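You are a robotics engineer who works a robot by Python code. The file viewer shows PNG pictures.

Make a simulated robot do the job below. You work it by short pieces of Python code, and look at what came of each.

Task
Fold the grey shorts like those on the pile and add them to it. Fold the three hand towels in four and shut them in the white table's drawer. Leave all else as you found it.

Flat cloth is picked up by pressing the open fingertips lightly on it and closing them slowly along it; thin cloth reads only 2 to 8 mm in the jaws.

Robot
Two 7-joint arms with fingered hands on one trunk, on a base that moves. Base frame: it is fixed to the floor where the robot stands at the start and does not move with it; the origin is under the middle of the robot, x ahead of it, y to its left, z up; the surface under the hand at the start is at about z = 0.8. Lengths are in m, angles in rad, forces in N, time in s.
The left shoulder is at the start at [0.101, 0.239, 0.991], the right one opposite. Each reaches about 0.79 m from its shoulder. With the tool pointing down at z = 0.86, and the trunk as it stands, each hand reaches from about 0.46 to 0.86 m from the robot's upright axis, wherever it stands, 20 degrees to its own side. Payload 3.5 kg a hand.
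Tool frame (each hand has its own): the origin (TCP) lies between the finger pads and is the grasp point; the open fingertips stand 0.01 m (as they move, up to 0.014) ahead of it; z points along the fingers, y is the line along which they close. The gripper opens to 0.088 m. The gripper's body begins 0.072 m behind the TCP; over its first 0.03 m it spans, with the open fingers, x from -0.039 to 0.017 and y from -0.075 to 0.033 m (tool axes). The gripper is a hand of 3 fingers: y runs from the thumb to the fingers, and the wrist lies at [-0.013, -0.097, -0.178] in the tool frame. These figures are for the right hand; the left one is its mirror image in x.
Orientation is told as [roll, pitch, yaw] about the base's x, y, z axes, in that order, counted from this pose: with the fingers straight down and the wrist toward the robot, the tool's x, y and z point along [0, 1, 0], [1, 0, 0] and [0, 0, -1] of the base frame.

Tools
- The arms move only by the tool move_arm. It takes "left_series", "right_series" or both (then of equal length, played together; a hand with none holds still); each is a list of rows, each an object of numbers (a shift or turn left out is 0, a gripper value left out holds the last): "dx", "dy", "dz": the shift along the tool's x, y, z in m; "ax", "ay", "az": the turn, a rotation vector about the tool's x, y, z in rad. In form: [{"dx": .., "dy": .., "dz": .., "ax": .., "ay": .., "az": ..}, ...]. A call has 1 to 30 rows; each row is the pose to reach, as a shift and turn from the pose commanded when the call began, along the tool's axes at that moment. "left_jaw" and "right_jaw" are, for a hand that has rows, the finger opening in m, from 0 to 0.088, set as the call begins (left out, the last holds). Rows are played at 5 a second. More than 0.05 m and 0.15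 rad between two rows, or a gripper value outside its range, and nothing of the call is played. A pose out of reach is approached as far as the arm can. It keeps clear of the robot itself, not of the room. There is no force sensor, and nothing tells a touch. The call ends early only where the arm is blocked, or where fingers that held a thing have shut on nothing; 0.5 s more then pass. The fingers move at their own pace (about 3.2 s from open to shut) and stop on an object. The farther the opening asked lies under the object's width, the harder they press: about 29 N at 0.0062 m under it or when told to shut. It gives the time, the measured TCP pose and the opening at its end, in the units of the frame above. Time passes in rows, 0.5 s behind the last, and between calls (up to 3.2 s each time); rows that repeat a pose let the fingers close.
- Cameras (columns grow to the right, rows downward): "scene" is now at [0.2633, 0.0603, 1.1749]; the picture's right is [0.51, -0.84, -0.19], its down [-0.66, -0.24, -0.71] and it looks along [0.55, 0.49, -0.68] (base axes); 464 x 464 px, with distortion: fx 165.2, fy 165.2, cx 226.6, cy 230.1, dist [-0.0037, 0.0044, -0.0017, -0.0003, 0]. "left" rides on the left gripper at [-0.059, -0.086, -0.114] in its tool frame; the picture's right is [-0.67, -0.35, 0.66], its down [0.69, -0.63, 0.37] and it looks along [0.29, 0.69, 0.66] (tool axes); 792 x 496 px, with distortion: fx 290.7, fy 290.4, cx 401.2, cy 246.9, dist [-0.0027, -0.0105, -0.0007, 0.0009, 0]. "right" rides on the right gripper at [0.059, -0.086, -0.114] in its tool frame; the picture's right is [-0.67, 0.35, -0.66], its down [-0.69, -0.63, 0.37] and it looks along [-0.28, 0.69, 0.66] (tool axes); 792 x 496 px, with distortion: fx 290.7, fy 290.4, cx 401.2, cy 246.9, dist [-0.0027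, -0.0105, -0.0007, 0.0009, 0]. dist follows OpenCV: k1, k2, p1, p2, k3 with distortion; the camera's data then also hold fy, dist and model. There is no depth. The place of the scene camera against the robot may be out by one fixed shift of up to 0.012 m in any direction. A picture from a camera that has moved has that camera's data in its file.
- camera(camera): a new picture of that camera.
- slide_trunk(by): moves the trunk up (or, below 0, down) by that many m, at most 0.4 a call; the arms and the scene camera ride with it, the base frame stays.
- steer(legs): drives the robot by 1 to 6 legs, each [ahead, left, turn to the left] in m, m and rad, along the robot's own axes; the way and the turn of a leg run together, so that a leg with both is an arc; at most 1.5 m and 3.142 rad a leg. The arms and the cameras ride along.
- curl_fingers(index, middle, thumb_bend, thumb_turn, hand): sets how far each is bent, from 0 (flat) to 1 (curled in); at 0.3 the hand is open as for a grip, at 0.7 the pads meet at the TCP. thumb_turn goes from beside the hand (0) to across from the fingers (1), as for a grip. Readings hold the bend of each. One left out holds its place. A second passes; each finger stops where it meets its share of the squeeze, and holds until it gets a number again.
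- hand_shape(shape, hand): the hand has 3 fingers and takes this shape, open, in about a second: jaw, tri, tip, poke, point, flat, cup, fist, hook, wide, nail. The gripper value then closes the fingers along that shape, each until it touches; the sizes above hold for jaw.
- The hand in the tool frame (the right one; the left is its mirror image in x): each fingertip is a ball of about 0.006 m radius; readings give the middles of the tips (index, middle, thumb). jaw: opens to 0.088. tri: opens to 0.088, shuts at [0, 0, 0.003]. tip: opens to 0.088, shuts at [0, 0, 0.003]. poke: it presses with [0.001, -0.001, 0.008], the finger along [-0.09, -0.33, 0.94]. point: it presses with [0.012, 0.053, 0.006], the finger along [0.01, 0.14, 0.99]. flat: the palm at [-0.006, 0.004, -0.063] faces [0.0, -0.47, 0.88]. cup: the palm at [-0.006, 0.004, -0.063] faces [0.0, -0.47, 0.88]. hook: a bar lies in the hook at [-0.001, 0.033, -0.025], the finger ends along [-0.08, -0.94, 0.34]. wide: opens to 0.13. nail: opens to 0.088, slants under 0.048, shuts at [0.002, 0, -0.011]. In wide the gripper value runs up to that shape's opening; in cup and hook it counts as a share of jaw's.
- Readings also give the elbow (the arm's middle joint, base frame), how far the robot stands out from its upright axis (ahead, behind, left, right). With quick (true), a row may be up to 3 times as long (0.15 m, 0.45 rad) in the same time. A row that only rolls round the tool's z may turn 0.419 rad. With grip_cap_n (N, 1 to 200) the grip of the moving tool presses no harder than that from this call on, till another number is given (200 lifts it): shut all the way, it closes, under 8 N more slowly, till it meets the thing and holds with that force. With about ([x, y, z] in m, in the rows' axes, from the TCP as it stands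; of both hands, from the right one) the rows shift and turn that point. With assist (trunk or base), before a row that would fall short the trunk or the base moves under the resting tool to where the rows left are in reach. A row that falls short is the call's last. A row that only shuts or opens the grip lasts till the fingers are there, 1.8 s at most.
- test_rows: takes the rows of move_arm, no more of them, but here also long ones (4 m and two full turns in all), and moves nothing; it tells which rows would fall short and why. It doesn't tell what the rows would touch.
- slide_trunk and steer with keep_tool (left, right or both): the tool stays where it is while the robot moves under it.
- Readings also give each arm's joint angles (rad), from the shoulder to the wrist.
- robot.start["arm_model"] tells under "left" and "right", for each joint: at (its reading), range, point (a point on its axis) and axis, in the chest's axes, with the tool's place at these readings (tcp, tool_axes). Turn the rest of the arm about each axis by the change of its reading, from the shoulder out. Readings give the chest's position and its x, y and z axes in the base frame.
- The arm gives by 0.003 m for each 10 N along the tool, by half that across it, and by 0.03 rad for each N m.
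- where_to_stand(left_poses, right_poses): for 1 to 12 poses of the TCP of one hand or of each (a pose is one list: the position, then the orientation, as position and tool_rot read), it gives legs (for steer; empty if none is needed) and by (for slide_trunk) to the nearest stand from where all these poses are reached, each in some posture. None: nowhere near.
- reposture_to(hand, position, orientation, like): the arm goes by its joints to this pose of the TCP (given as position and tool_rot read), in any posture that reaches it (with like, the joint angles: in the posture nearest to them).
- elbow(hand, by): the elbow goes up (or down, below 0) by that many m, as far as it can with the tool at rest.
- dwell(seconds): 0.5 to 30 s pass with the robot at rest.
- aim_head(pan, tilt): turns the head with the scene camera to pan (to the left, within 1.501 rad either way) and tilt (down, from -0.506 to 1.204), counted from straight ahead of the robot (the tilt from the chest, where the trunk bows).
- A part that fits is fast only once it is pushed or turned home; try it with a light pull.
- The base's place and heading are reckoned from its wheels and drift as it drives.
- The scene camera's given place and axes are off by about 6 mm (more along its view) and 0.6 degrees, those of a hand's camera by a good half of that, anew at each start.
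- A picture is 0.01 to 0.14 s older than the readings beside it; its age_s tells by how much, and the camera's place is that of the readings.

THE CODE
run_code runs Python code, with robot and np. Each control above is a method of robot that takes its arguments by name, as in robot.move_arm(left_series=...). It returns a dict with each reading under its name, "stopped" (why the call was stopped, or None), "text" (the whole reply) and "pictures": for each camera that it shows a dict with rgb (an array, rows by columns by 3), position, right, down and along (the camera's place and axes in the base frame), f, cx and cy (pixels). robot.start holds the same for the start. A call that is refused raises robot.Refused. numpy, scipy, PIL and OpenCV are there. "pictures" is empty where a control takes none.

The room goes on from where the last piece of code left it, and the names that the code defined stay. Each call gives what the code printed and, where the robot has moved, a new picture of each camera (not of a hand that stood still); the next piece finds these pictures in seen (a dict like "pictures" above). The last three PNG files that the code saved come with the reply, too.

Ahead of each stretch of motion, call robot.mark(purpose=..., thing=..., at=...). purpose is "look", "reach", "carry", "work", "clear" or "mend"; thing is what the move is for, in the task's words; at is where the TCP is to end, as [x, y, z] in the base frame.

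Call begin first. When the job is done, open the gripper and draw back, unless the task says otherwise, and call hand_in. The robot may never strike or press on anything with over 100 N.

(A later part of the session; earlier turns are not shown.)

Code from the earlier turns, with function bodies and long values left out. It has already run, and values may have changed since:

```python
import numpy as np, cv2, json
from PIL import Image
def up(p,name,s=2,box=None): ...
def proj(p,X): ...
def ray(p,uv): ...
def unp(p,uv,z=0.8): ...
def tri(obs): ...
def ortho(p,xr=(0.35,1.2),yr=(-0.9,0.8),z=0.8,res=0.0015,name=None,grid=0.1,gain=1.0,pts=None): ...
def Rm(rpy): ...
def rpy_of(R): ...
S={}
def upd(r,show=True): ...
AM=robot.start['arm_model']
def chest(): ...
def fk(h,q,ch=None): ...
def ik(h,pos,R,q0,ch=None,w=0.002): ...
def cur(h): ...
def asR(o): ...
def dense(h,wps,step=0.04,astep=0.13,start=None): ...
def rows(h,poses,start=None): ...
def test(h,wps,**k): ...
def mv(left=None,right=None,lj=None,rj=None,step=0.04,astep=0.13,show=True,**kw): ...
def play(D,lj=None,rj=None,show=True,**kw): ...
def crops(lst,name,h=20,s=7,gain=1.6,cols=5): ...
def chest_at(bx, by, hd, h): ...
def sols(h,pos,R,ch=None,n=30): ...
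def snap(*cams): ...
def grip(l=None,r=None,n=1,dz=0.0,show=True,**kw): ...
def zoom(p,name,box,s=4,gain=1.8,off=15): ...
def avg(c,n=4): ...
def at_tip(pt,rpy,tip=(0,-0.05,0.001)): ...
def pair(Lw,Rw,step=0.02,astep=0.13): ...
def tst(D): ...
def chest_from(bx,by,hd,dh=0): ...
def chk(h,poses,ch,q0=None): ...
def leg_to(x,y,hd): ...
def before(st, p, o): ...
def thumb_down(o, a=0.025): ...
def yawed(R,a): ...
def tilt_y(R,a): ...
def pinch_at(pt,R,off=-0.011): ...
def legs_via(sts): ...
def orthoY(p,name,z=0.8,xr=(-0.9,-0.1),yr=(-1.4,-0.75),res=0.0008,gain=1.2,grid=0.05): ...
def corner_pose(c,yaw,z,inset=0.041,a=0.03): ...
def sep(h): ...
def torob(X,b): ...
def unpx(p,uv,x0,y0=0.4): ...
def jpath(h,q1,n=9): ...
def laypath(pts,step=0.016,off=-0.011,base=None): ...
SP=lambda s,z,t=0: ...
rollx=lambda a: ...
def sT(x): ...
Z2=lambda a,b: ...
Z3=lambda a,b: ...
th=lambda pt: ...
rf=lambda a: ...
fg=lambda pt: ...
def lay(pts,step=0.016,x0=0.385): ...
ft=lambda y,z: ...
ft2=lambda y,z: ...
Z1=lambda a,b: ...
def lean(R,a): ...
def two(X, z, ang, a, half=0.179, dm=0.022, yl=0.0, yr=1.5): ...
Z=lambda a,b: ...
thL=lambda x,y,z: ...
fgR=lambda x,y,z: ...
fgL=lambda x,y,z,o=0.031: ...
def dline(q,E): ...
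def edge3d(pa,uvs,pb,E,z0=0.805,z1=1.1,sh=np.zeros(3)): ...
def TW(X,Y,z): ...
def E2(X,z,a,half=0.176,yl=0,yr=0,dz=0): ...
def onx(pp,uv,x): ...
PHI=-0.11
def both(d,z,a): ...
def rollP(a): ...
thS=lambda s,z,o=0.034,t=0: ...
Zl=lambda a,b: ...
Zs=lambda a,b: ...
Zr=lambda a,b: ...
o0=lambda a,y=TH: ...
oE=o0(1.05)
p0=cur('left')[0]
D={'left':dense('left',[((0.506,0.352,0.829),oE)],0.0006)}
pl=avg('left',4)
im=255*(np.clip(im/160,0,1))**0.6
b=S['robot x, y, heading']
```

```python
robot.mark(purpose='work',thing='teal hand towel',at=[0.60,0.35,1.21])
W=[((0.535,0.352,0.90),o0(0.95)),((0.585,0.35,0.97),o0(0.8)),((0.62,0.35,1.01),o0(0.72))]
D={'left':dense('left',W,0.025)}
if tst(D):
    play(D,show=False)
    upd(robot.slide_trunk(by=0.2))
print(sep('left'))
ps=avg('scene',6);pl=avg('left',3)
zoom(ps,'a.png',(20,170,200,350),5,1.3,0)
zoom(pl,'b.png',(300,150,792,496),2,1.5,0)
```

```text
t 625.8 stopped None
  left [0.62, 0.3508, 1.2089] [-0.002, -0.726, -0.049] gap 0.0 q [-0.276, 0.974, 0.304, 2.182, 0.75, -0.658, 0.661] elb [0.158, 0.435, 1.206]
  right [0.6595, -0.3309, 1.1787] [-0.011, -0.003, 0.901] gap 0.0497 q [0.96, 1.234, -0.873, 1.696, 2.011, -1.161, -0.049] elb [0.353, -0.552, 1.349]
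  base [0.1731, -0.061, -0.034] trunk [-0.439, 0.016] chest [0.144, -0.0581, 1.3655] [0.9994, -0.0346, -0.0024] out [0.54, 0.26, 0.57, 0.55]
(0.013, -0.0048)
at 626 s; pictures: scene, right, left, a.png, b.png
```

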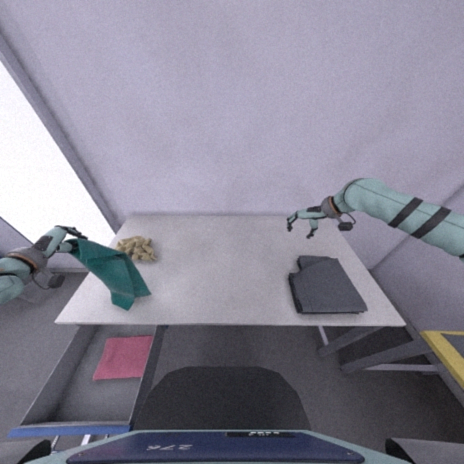

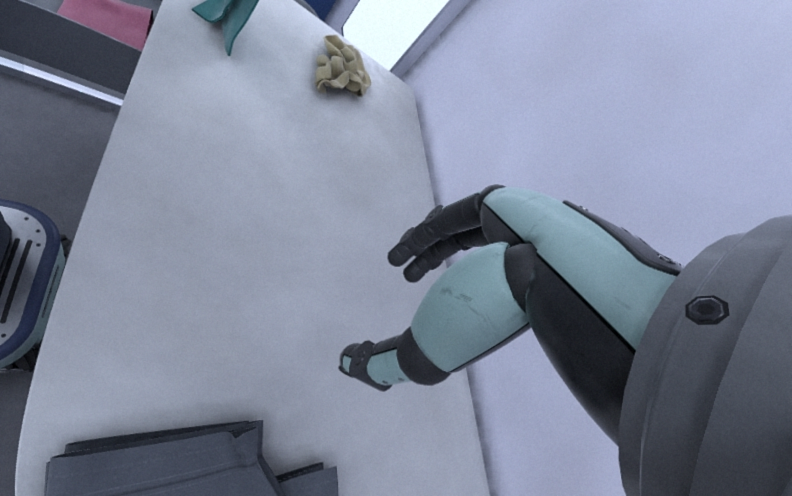

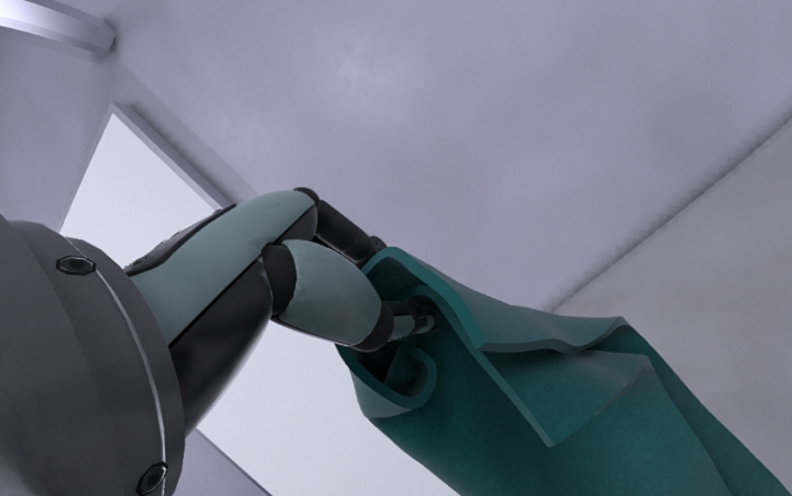

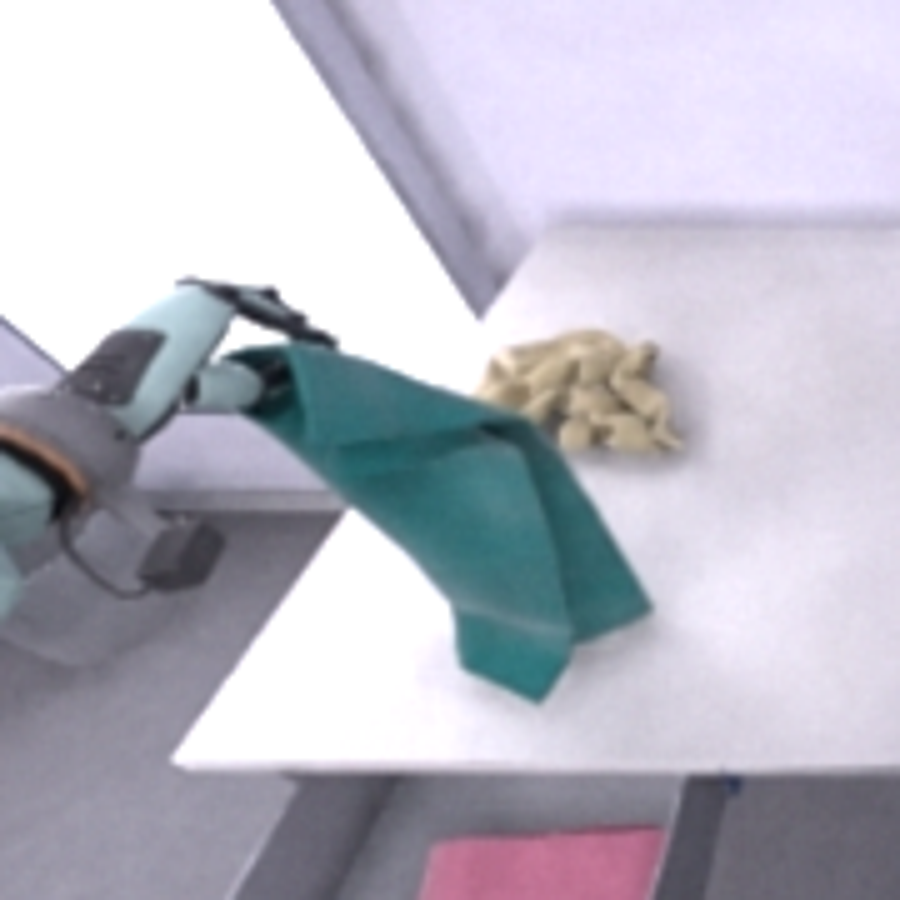

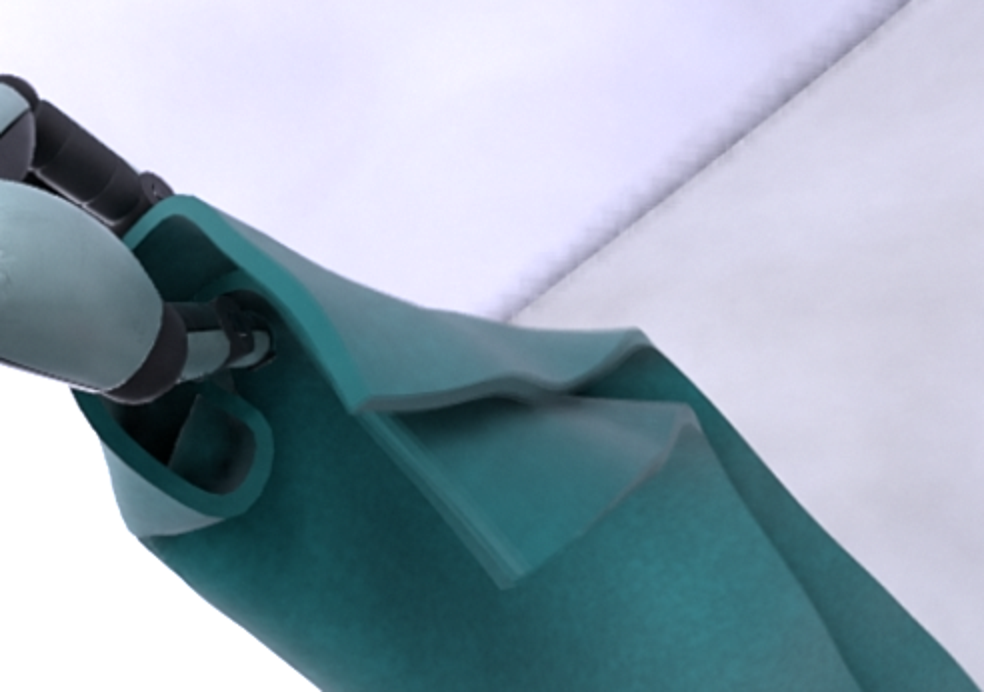

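```python
W=[((0.60,0.36,1.265),o0(0.7)),((0.53,0.375,1.265),o0(0.65)),((0.47,0.385,1.24),o0(0.62)),((0.455,0.385,1.18),o0(0.62))]
chk('left',W,chest())
D={'left':dense('left',W,0.018)}
print(tst(D))
```

```text
left [0.6   0.36  1.265] err 0.000 0.00 marg 0.28 [-0.35  1.13  0.48  2.24  0.95 -0.75  0.73] elb [0.15 0.46 1.25]
  left [0.53  0.375 1.265] err 0.000 0.00 marg 0.15 [-0.67  1.06  0.76  2.36  1.17 -0.71  0.57] elb [0.07 0.45 1.27]
  left [0.47  0.385 1.24 ] err 0.000 0.00 marg 0.09 [-0.92  0.91  0.86  2.42  1.34 -0.59  0.29] elb [0.01 0.41 1.28]
  left [0.455 0.385 1.18 ] err 0.000 0.00 marg 0.13 [-0.94  0.81  0.68  2.38  1.29 -0.43  0.05] elb [-0.01  0.39  1.26]
True
at 627 s; pictures: scene
```

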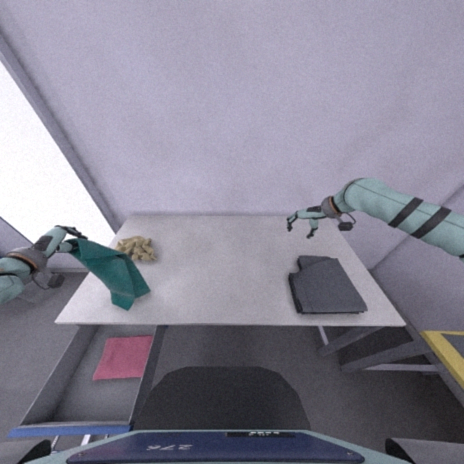

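```python
robot.mark(purpose='work',thing='teal hand towel',at=[0.455,0.385,1.18])
play(D)
print(sep('left'))
ps=avg('scene',6);pl=avg('left',3);pr=avg('right',3)
zoom(ps,'a.png',(0,230,180,410),5,1.5,0)
zoom(pl,'b.png',(300,150,792,496),2,1.5,0)
zoom(pr,'c.png',(0,0,300,200),3,1.3,0)
```

```text
t 630.9 stopped None
  left [0.4535, 0.385, 1.1815] [0.002, -0.618, -0.052] gap 0.0 q [-0.953, 0.798, 0.696, 2.395, 1.312, -0.442, 0.035] elb [-0.015, 0.387, 1.263]
  right [0.6582, -0.3313, 1.1804] [-0.01, -0.005, 0.902] gap 0.0497 q [0.962, 1.237, -0.873, 1.696, 2.016, -1.164, -0.047] elb [0.353, -0.552, 1.349]
  base [0.1731, -0.061, -0.034] trunk [-0.439, 0.016] chest [0.1427, -0.0581, 1.365] [0.9994, -0.0346, -0.0015] out [0.54, 0.26, 0.53, 0.55]
(0.0139, -0.0053)
at 632 s; pictures: scene, left, a.png, b.png, c.png
```

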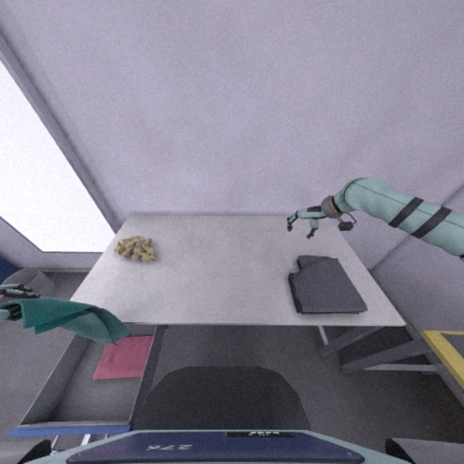

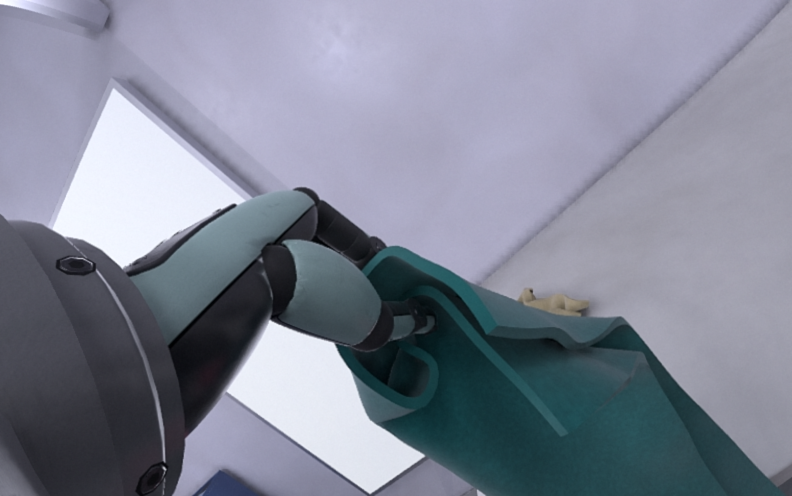

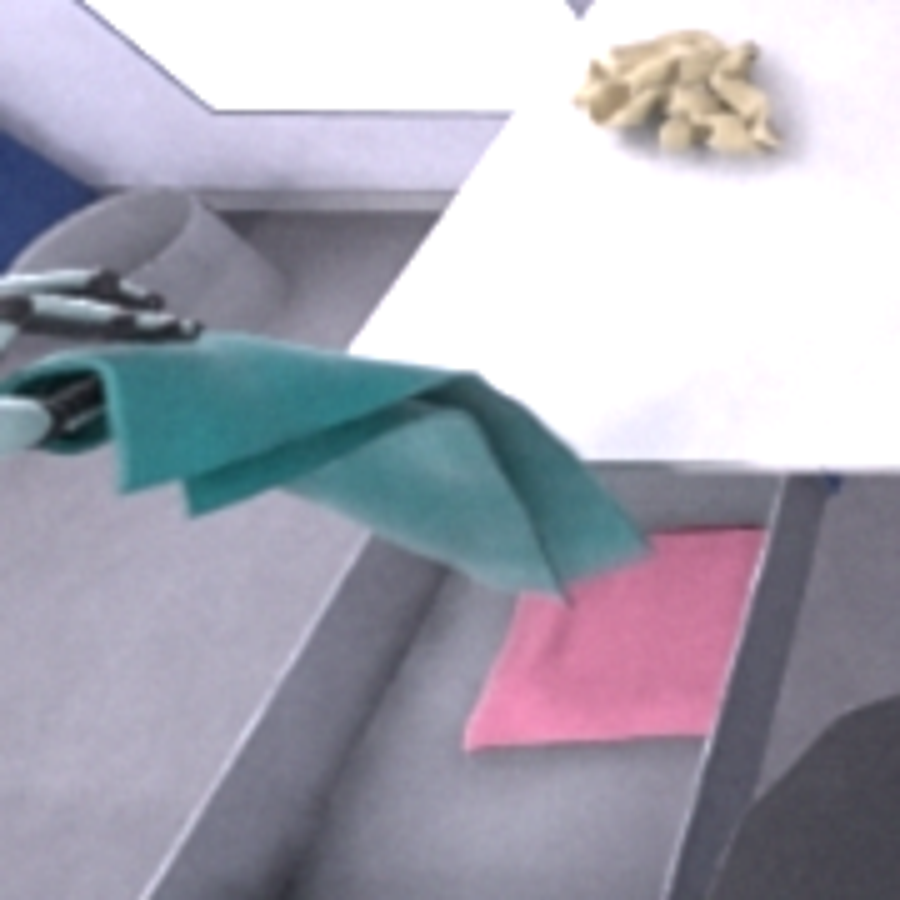

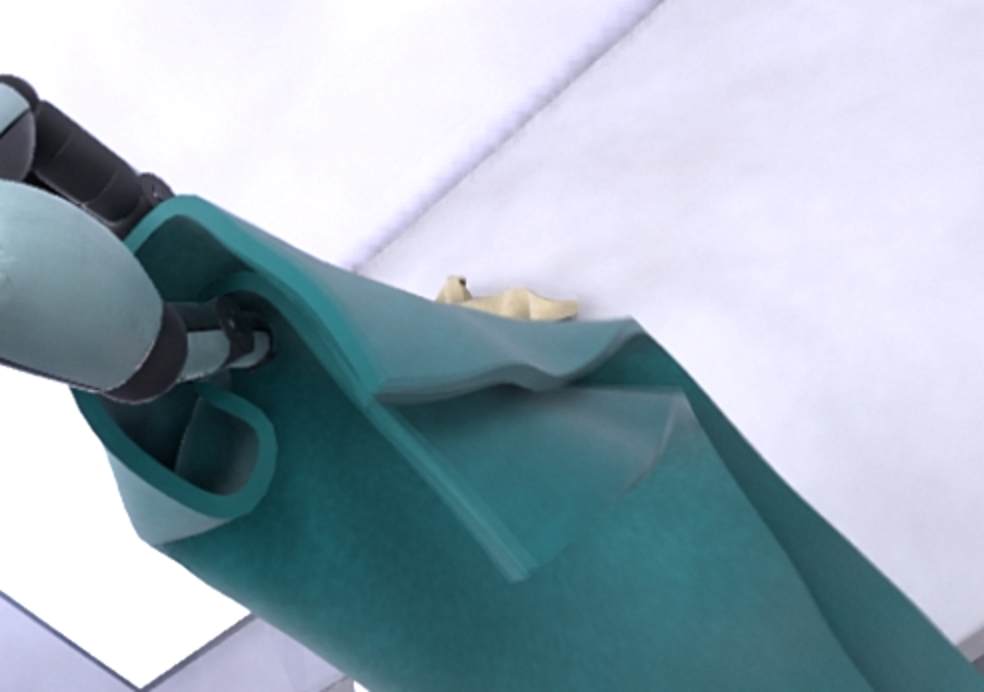

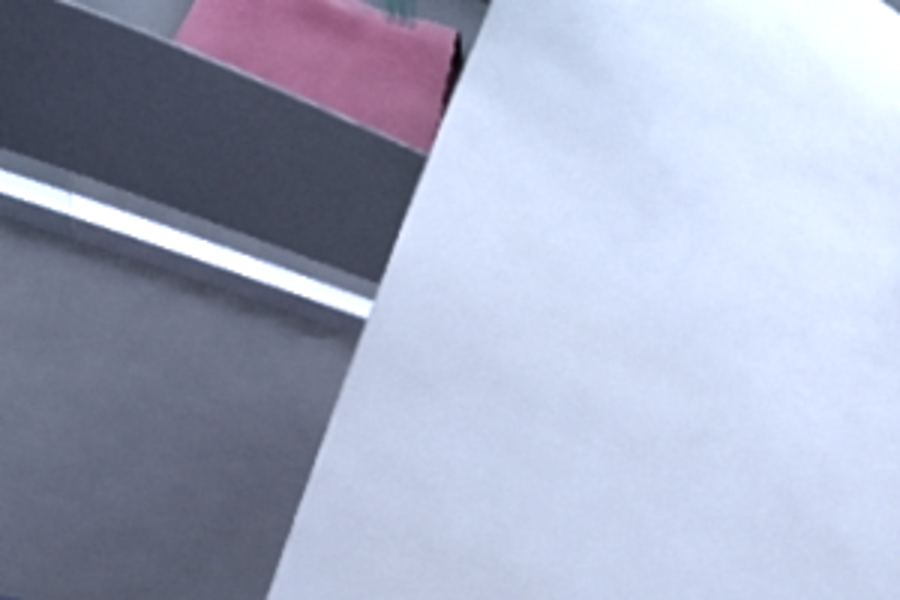

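```python
robot.mark(purpose='work',thing='teal hand towel',at=[0.72,0.38,1.02])
W=[((0.52,0.385,1.135),o0(0.58)),((0.61,0.385,1.10),o0(0.5)),((0.68,0.38,1.05),o0(0.42)),((0.72,0.378,1.02),o0(0.38))]
chk('left',W,chest())
chk('left',[((0.72,0.378,1.02),o0(0.38)),((0.78,0.375,0.98),o0(0.33)),((0.83,0.372,0.97),o0(0.3))],chest_from(*S['robot x, y, heading'],-0.17))
D={'left':dense('left',W,0.015)}
if tst(D): play(D)
print(sep('left'))
ps=avg('scene',6);pl=avg('left',3);pr=avg('right',3)
zoom(ps,'a.png',(40,210,200,370),5.5,1.4,0)
zoom(pr,'c.png',(60,0,360,200),3,1.3,0)
```

```text
left [0.52  0.385 1.135] err 0.000 0.00 marg 0.30 [-0.6   0.79  0.47  2.21  1.12 -0.61  0.15] elb [0.06 0.4  1.2 ]
  left [0.61  0.385 1.1  ] err 0.000 0.00 marg 0.56 [-0.23  0.8   0.27  1.95  1.04 -0.76  0.22] elb [0.16 0.4  1.16]
  left [0.68 0.38 1.05] err 0.000 0.00 marg 0.88 [ 0.04  0.75  0.1   1.64  1.   -0.77  0.14] elb [0.23 0.39 1.15]
  left [0.72  0.378 1.02 ] err 0.000 0.00 marg 1.10 [ 0.19  0.71  0.02  1.41  1.01 -0.73  0.05] elb [0.28 0.37 1.15]
  left [0.72  0.378 1.02 ] err 0.000 0.00 marg 0.62 [ 0.15  1.21  0.21  1.9   1.24 -1.01  0.61] elb [0.29 0.46 1.08]
  left [0.78  0.375 0.98 ] err 0.000 0.00 marg 0.88 [ 0.42  1.09  0.    1.64  1.2  -1.03  0.49] elb [0.35 0.43 1.05]
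  left [0.83  0.372 0.97 ] err 0.000 0.00 marg 1.12 [ 0.64  1.   -0.1   1.39  1.2  -1.04  0.38] elb [0.4  0.4  1.05]
t 637.0 stopped None
  left [0.7219, 0.3777, 1.0204] [-0.003, -0.382, -0.051] gap 0.0 q [0.18, 0.771, -0.035, 1.435, 1.004, -0.684, 0.113] elb [0.277, 0.384, 1.158]
  right [0.6594, -0.3314, 1.1802] [-0.01, -0.004, 0.902] gap 0.0497 q [0.962, 1.241, -0.871, 1.703, 2.016, -1.162, -0.045] elb [0.352, -0.552, 1.35]
  base [0.1731, -0.061, -0.034] trunk [-0.439, 0.016] chest [0.1452, -0.0582, 1.3648] [0.9994, -0.0346, -0.0033] out [0.56, 0.26, 0.53, 0.55]
(0.0142, -0.0051)
at 638 s; pictures: scene, left, a.png, c.png
```

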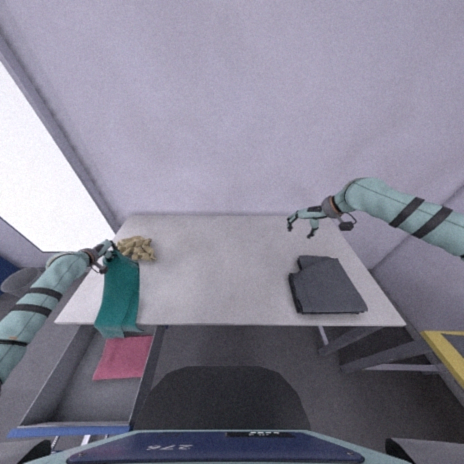

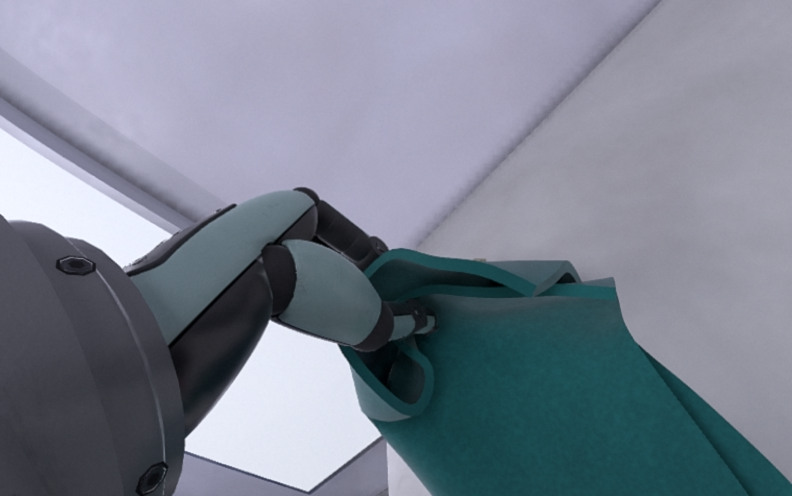

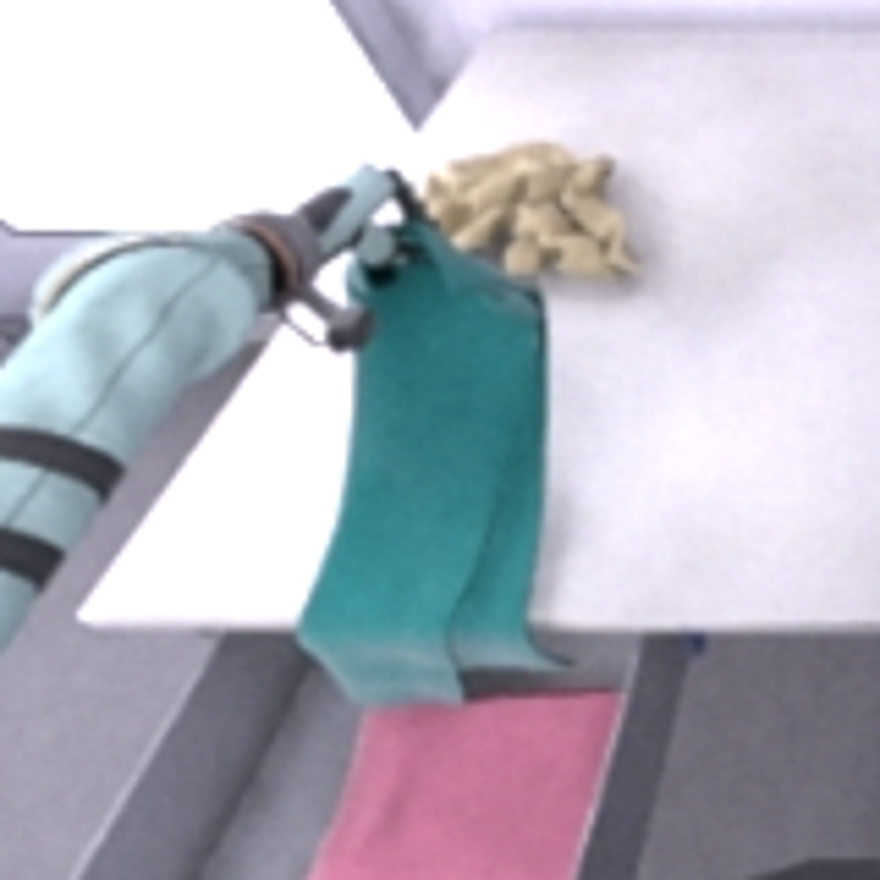

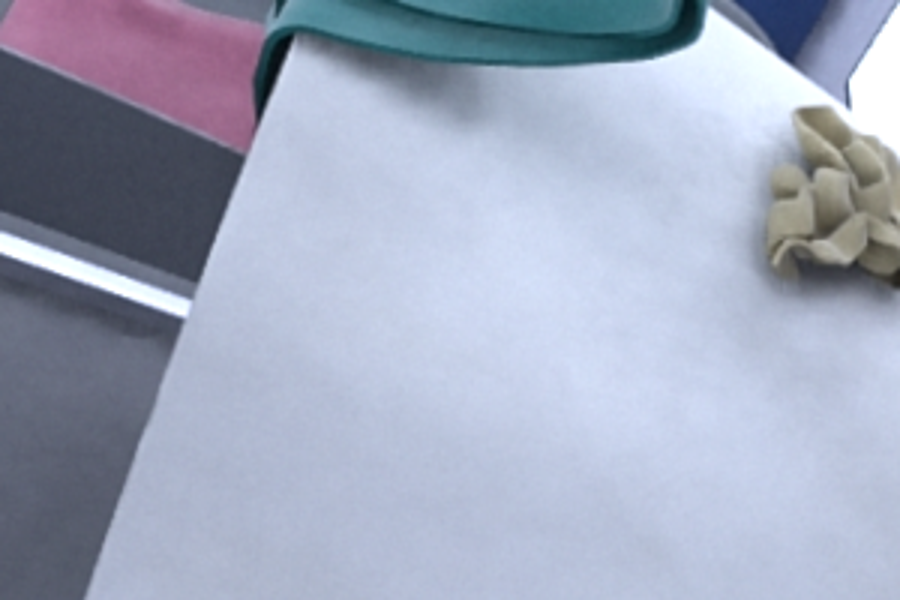

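```python
ps=avg('scene',8)
ortho(ps,(0.40,0.80),(0.2,0.6),0.808,0.0005,'a.png',grid=0.05,gain=1.4)
b=S['robot x, y, heading']
for dh in (-0.2,-0.27):
  for (bx,by,hd) in [b,(0.2,-0.04,0.2)]:
    ch=chest_from(bx,by,hd,dh); print(dh,bx,by,hd,ch[0].round(3))
    for yw_,a in [(0.7,0.8),(1.0,0.8),(1.0,1.0),(1.3,0.9)]:
        s=sols('right',(0.49,0.36,0.80),o0(a,yw_),ch,n=8)
        print('  ',yw_,a,s[:1])
```

```text
-0.2 0.1731 -0.061 -0.034 [ 0.211 -0.06   1.155]
   0.7 0.8 []
   1.0 0.8 []
   1.0 1.0 []
   1.3 0.9 []
-0.2 0.2 -0.04 0.2 [ 0.237 -0.031  1.155]
   0.7 0.8 []
   1.0 0.8 [(0.1, [0.95, -0.31, -1.52, 1.04, -0.62, -0.98, 1.99], [0.45, -0.08, 0.93])]
   1.0 1.0 [(0.05, [0.98, -0.35, -1.68, 0.88, 1.71, 1.12, -1.34], [0.45, -0.07, 0.94])]
   1.3 0.9 [(0.2, [1.2, -0.2, -1.76, 1.04, 1.88, 0.83, -1.11], [0.51, -0.08, 0.97])]
-0.27 0.1731 -0.061 -0.034 [ 0.234 -0.061  1.081]
   0.7 0.8 []
   1.0 0.8 []
   1.0 1.0 []
   1.3 0.9 []
-0.27 0.2 -0.04 0.2 [ 0.26  -0.026  1.081]
   0.7 0.8 []
   1.0 0.8 [(0.16, [1.08, -0.24, -1.44, 1.36, 2.15, 1.18, -2.02], [0.5, -0.08, 0.87])]
   1.0 1.0 [(0.14, [1.35, -0.26, -1.75, 1.27, 2.01, 1.44, -1.63], [0.52, -0.05, 0.91])]
   1.3 0.9 [(0.2, [0.76, -0.2, -1.14, 1.39, 2.34, 0.41, -2.23], [0.45, -0.12, 0.82])]
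at 638 s; pictures: a.png
```

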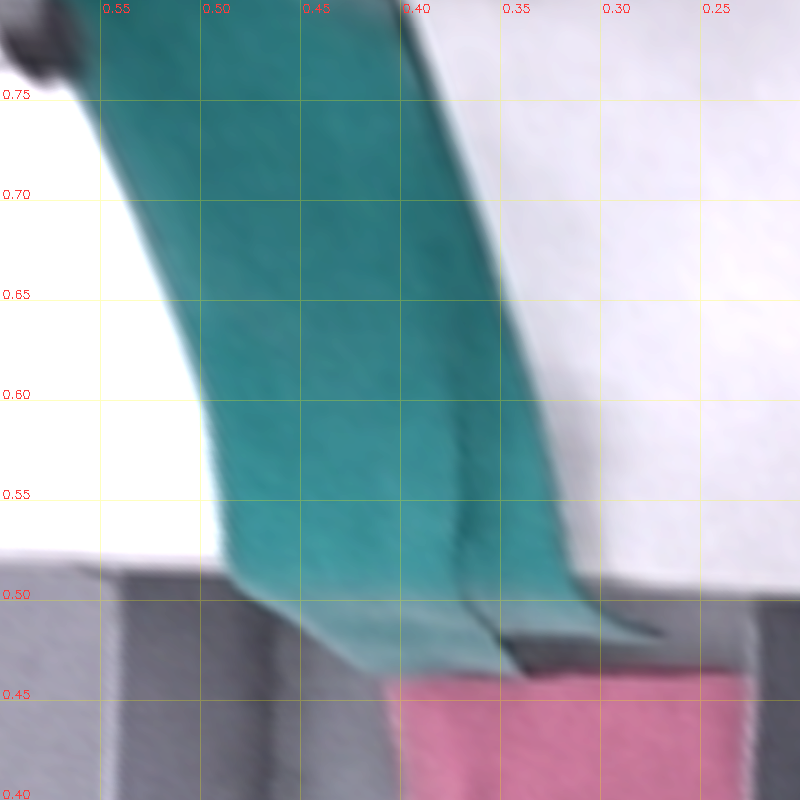

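```python
import io,contextlib
def marg(h,poses,ch,q0=None):
    q=np.array(S[h+'_joint angles']) if q0 is None else np.array(q0);lo,hi=np.array(AM[h]['range']).T;m=9;E=0
    for p,o in poses:
        q,e,a=ik(h,np.array(p),asR(o),q,ch);m=min(m,np.min(np.minimum(q-lo,hi-q)));E=max(E,e)
    return round(float(m),2),round(float(E),3),q.round(2),fk(h,q,ch)[2][3].round(2)
print(np.array(AM['right']['range']).round(2).tolist())
for dh in (-0.2,-0.26):
  for (bx,by,hd) in [(0.19,-0.04,0.25),(0.19,-0.04,0.4),(0.2,-0.05,0.55)]:
    ch=chest_from(bx,by,hd,dh); print(dh,bx,by,hd,ch[0].round(3))
    print('   L',marg('left',[((0.75,0.38,1.0),o0(0.4))],ch))
    for yw_,a in [(0.7,0.8),(1.0,0.8),(1.3,0.8)]:
        print('  ',yw_,a,marg('right',[((0.6,-0.1,0.98),o0(0.3,0.9)),((0.5,0.15,0.92),o0(0.6,yw_)),((0.47,0.33,0.83),o0(a,yw_)),((0.50,0.40,0.80),o0(a,yw_))],ch))
```

```text
[[-1.15, 2.97], [-0.4, 2.57], [-2.57, 2.57], [0.03, 2.51], [-2.86, 2.86], [-2.86, 2.86], [-3.0, 3.0]]
-0.2 0.19 -0.04 0.25 [ 0.226 -0.029  1.155]
   L (0.76, 0.0, array([ 0.77,  0.83, -0.15,  1.75,  1.14, -1.25,  0.56]), array([0.34, 0.44, 1.  ]))
   0.7 0.8 (0.05, 0.041, array([ 1.1 , -0.35, -1.57,  0.98, -0.28, -1.34,  2.18]), array([ 0.45, -0.04,  0.96]))
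   1.0 0.8 (0.05, 0.041, array([ 1.12, -0.35, -1.56,  0.87, -0.52, -0.96,  2.15]), array([ 0.46, -0.04,  0.96]))
   1.3 0.8 (0.05, 0.041, array([ 0.84, -0.35, -1.06,  0.85, -1.28, -0.22,  1.8 ]), array([ 0.43, -0.07,  0.93]))
-0.2 0.19 -0.04 0.4 [ 0.224 -0.023  1.155]
   L (0.92, 0.0, array([ 0.95,  0.62, -0.25,  1.59,  1.1 , -1.26,  0.46]), array([0.34, 0.42, 0.99]))
   0.7 0.8 (0.05, 0.405, array([-1.1 ,  2.52,  1.12,  2.46,  0.08, -0.9 ,  2.43]), array([ 0.6 , -0.33,  1.26]))
   1.0 0.8 (0.05, 0.394, array([-1.1 ,  2.52,  1.1 ,  2.44, -0.17, -0.74,  2.43]), array([ 0.6 , -0.33,  1.26]))
   1.3 0.8 (0.05, 0.387, array([-1.1 ,  2.52,  1.08,  2.4 , -0.48, -0.57,  2.52]), array([ 0.6 , -0.33,  1.26]))
-0.2 0.2 -0.05 0.55 [ 0.231 -0.029  1.155]
   L (0.86, 0.0, array([ 1.08,  0.46, -0.31,  1.43,  1.09, -1.23,  0.33]), array([0.33, 0.39, 1.  ]))
   0.7 0.8 (0.05, 0.373, array([-1.1 ,  2.52,  1.09,  2.44,  0.16, -1.  ,  2.47]), array([ 0.65, -0.28,  1.26]))
   1.0 0.8 (0.05, 0.36, array([-1.1 ,  2.52,  1.06,  2.4 , -0.1 , -0.82,  2.46]), array([ 0.65, -0.28,  1.26]))
   1.3 0.8 (0.05, 0.351, array([-1.1 ,  2.52,  1.04,  2.36,  2.42,  0.65, -0.95]), array([ 0.65, -0.28,  1.26]))
-0.26 0.19 -0.04 0.25 [ 0.246 -0.024  1.092]
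   L (0.67, 0.0, array([ 0.91,  1.  , -0.15,  1.84,  1.29, -1.37,  0.72]), array([0.36, 0.47, 0.98]))
   0.7 0.8 (0.05, 0.053, array([ 1.34, -0.35, -1.57,  1.12, -0.  , -1.56,  2.2 ]), array([ 0.49, -0.02,  0.93]))
   1.0 0.8 (0.05, 0.053, array([ 1.13, -0.31, -1.39,  1.12, -0.41, -1.06,  1.84]), array([ 0.48, -0.05,  0.89]))
   1.3 0.8 (0.05, 0.053, array([ 0.82, -0.31, -1.  ,  1.19, -0.35, -0.39,  0.85]), array([ 0.44, -0.08,  0.85]))
-0.26 0.19 -0.04 0.4 [ 0.243 -0.016  1.092]
   L (0.81, 0.0, array([ 1.1 ,  0.74, -0.25,  1.7 ,  1.22, -1.42,  0.63]), array([0.36, 0.45, 0.96]))
   0.7 0.8 (0.05, 0.364, array([-1.1 ,  2.52,  1.24,  2.46,  0.15, -0.94,  2.36]), array([ 0.63, -0.32,  1.19]))
   1.0 0.8 (0.05, 0.352, array([-1.1 ,  2.52,  1.22,  2.45, -0.08, -0.77,  2.35]), array([ 0.63, -0.32,  1.19]))
   1.3 0.8 (0.05, 0.343, array([-1.1 ,  2.52,  1.2 ,  2.4 , -0.37, -0.58,  2.42]), array([ 0.63, -0.32,  1.19]))
-0.26 0.2 -0.05 0.55 [ 0.248 -0.018  1.092]
   L (0.95, 0.0, array([ 1.22,  0.55, -0.31,  1.55,  1.19, -1.4 ,  0.51]), array([0.35, 0.42, 0.97]))
   0.7 0.8 (0.05, 0.332, array([-1.1 ,  2.52,  1.21,  2.45,  2.81,  1.07, -1.3 ]), array([ 0.67, -0.26,  1.19]))
   1.0 0.8 (0.05, 0.316, array([-1.1 ,  2.52,  1.18,  2.41,  2.68,  0.87, -1.21]), array([ 0.67, -0.26,  1.19]))
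   1.3 0.8 (0.05, 0.098, array([ 0.7 , -0.08, -0.89,  1.5 ,  2.42,  0.61, -2.47]), array([ 0.49, -0.07,  0.82]))
at 638 s; pictures: none, as the robot has not moved
```

```python
robot.mark(purpose='mend',thing='teal hand towel',at=[0.545,-0.05,0.835])
upd(robot.slide_trunk(by=-0.2,keep_tool='left'))
W=[((0.735,0.27,1.0),o0(0.25,-0.5)),((0.72,0.17,0.985),o0(0.1,-0.85)),((0.65,0.095,0.965),o0(-0.05,-1.2))]
chk('left',W+[((0.57,0.04,0.93),o0(-0.2,-1.5)),((0.545,-0.03,0.86),o0(-0.4,-1.62)),((0.545,-0.05,0.83),o0(-0.5,-1.62))],chest())
D={'left':dense('left',W,0.018)}
print(tst(D))
```

```text
t 641.6 stopped None
  left [0.721, 0.3774, 1.0221] [-0.003, -0.384, -0.051] gap 0.0 q [0.251, 1.119, 0.239, 1.862, 1.295, -1.19, 0.578] elb [0.304, 0.446, 1.037]
  right [0.6585, -0.3315, 0.9815] [-0.005, 0.0, 0.902] gap 0.0497 q [0.932, 1.349, -0.709, 1.873, 1.997, -1.189, 0.049] elb [0.363, -0.569, 1.143]
  base [0.1731, -0.061, -0.034] trunk [-0.239, 0.216] chest [0.1819, -0.0594, 1.1626] [0.9914, -0.0344, -0.1259] out [0.56, 0.26, 0.58, 0.57]
  left [0.735 0.27  1.   ] err 0.000 0.00 marg 0.76 [ 0.52  1.03  0.    1.75  1.62 -1.36  0.25] elb [0.37 0.42 1.03]
  left [0.72  0.17  0.985] err 0.000 0.00 marg 0.78 [ 0.74  0.94 -0.23  1.74  1.78 -1.56  0.2 ] elb [0.42 0.38 1.04]
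  left [0.65  0.095 0.965] err 0.000 0.00 marg 0.62 [ 0.83  0.9  -0.43  1.9   1.91 -1.71  0.23] elb [0.44 0.37 1.04]
  left [0.57 0.04 0.93] err 0.000 0.00 marg 0.43 [ 0.88  0.82 -0.65  2.08  1.92 -1.83  0.3 ] elb [0.46 0.34 1.03]
  left [ 0.545 -0.03   0.86 ] err 0.000 0.00 marg 0.58 [ 0.97  0.54 -0.94  1.94  1.73 -1.95  0.41] elb [0.48 0.26 1.  ]
  left [ 0.545 -0.05   0.83 ] err 0.000 0.00 marg 0.71 [ 1.    0.43 -1.03  1.81  1.66 -1.98  0.44] elb [0.49 0.23 0.99]
True
at 642 s; pictures: scene, right
```

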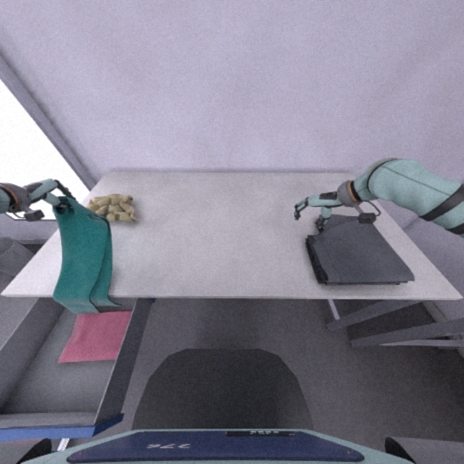

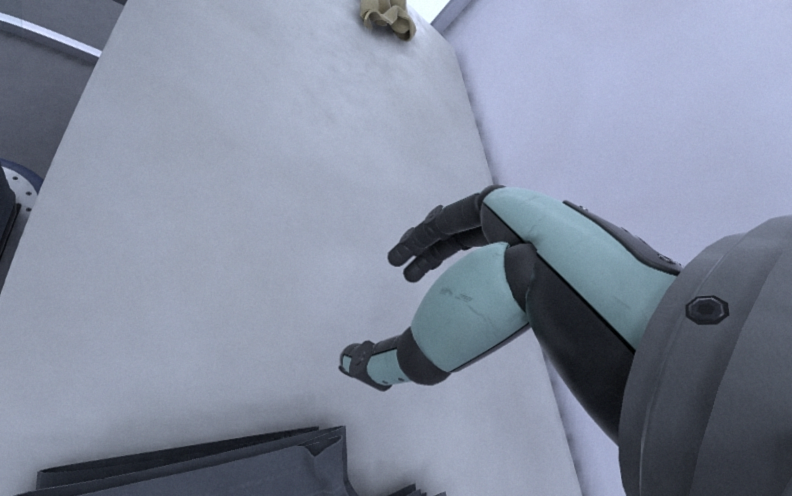

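```python
play(D)
ps=avg('scene',6)
ortho(ps,(0.40,0.85),(-0.15,0.6),0.808,0.00075,'a.png',grid=0.05,gain=1.4)
```

```text
t 646.4 stopped None
  left [0.6507, 0.0943, 0.9641] [-0.004, 0.056, -1.194] gap 0.0 q [0.857, 0.955, -0.49, 1.915, 1.916, -1.642, 0.227] elb [0.441, 0.377, 1.054]
  right [0.6589, -0.3323, 0.9799] [-0.003, 0.0, 0.902] gap 0.0497 q [0.93, 1.349, -0.71, 1.873, 1.995, -1.187, 0.049] elb [0.363, -0.569, 1.142]
  base [0.1731, -0.061, -0.034] trunk [-0.239, 0.216] chest [0.1827, -0.0604, 1.1626] [0.9914, -0.0343, -0.1266] out [0.54, 0.26, 0.52, 0.57]
at 647 s; pictures: scene, left, a.png
```

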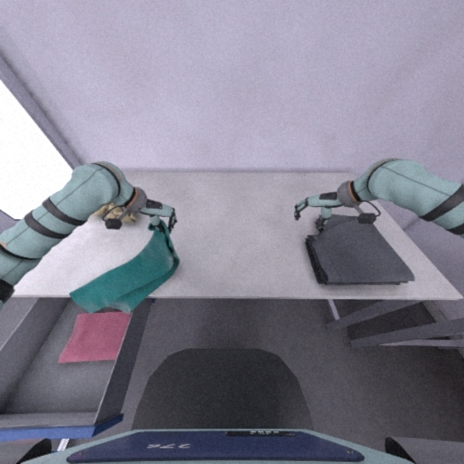

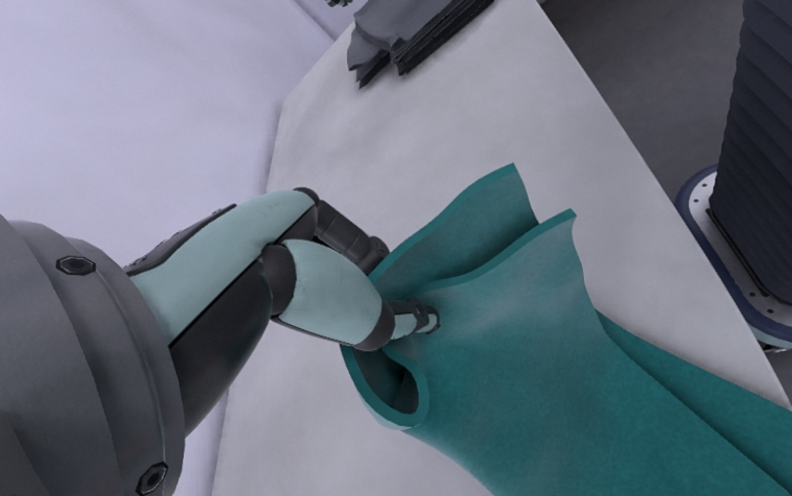

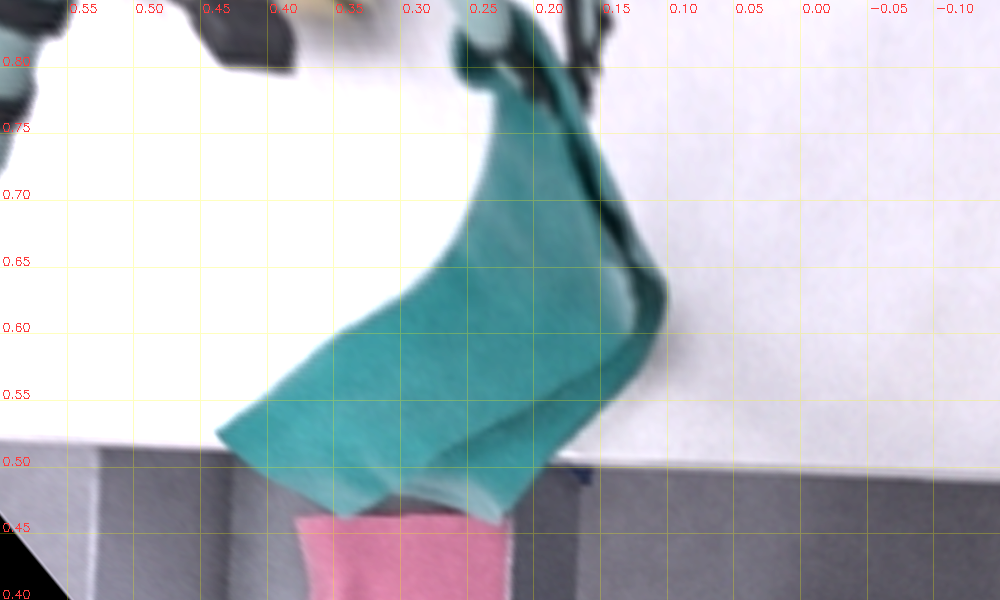

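```python
W=[((0.61,0.0,0.94),o0(-0.15,-1.35)),((0.565,-0.075,0.895),o0(-0.3,-1.5)),((0.545,-0.115,0.85),o0(-0.45,-1.58))]
chk('left',W,chest())
D={'left':dense('left',W,0.018)}
if tst(D): play(D)
ps=avg('scene',6)
ortho(ps,(0.40,0.85),(-0.25,0.5),0.808,0.00075,'a.png',grid=0.05,gain=1.4)
```

```text
left [0.61 0.   0.94] err 0.000 0.00 marg 0.57 [ 0.99  0.74 -0.71  1.94  1.81 -1.73  0.38] elb [0.48 0.31 1.04]
  left [ 0.565 -0.075  0.895] err 0.000 0.00 marg 0.65 [ 1.09  0.5  -0.94  1.87  1.72 -1.82  0.49] elb [0.51 0.24 1.03]
  left [ 0.545 -0.115  0.85 ] err 0.000 0.00 marg 0.71 [ 1.14  0.31 -1.09  1.69  1.67 -1.88  0.51] elb [0.51 0.18 1.02]
t 650.8 stopped None
  left [0.5445, -0.1154, 0.8504] [0.003, 0.447, -1.579] gap 0.0 q [1.154, 0.319, -1.108, 1.707, 1.667, -1.855, 0.52] elb [0.512, 0.179, 1.023]
  right [0.6588, -0.3329, 0.9797] [-0.003, 0.0, 0.902] gap 0.0497 q [0.93, 1.347, -0.71, 1.873, 1.993, -1.187, 0.051] elb [0.363, -0.569, 1.143]
  base [0.1731, -0.061, -0.034] trunk [-0.239, 0.216] chest [0.1826, -0.0617, 1.1628] [0.9914, -0.0341, -0.1264] out [0.54, 0.26, 0.32, 0.57]
at 651 s; pictures: scene, left, a.png
```

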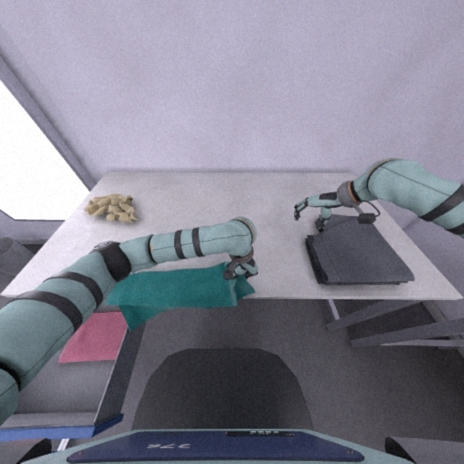

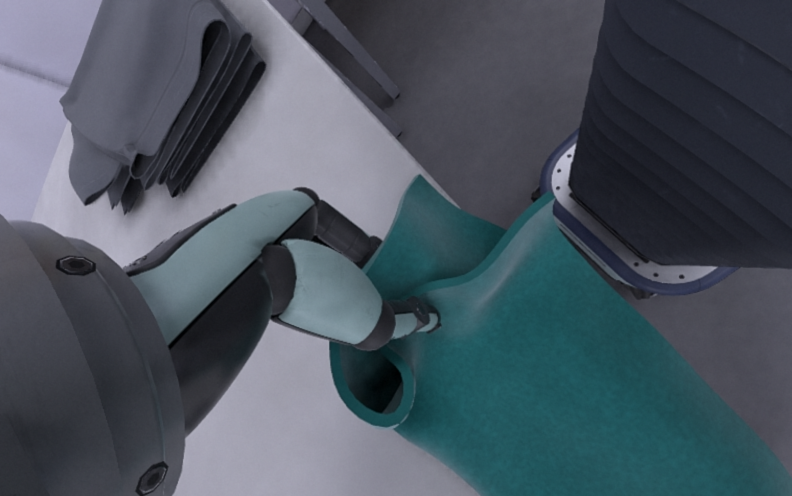

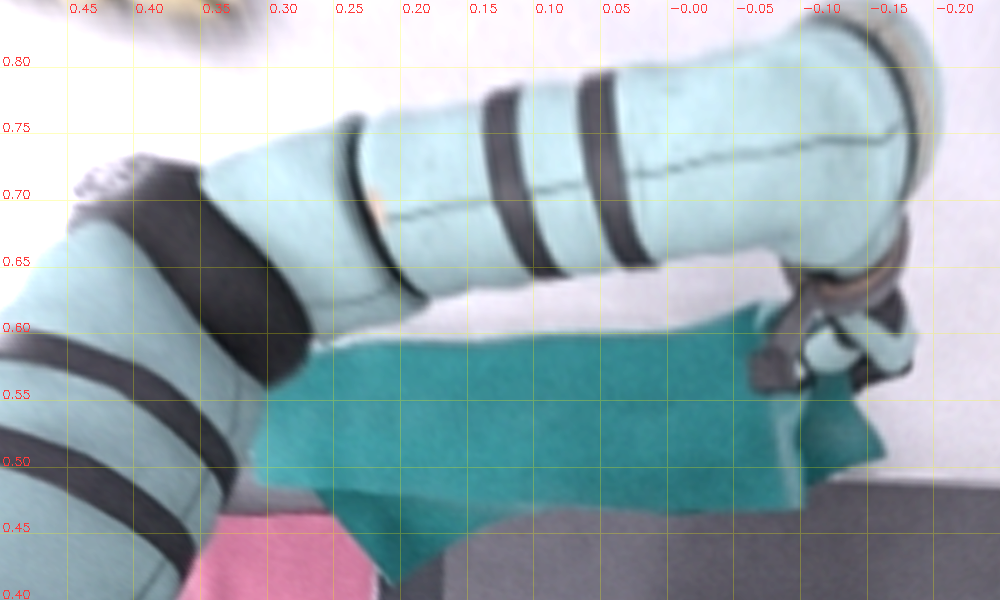

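```python
ps=avg('scene',8);pl=avg('left',4)
zoom(ps,'a.png',(205,250,275,320),12,1.5,0)
zoom(pl,'b.png',(330,140,660,440),3,1.6,0)
zoom(ps,'c.png',(90,265,180,345),10,1.5,0)
print(PHI)
```

```text
-0.11
at 651 s; pictures: a.png, b.png, c.png
```

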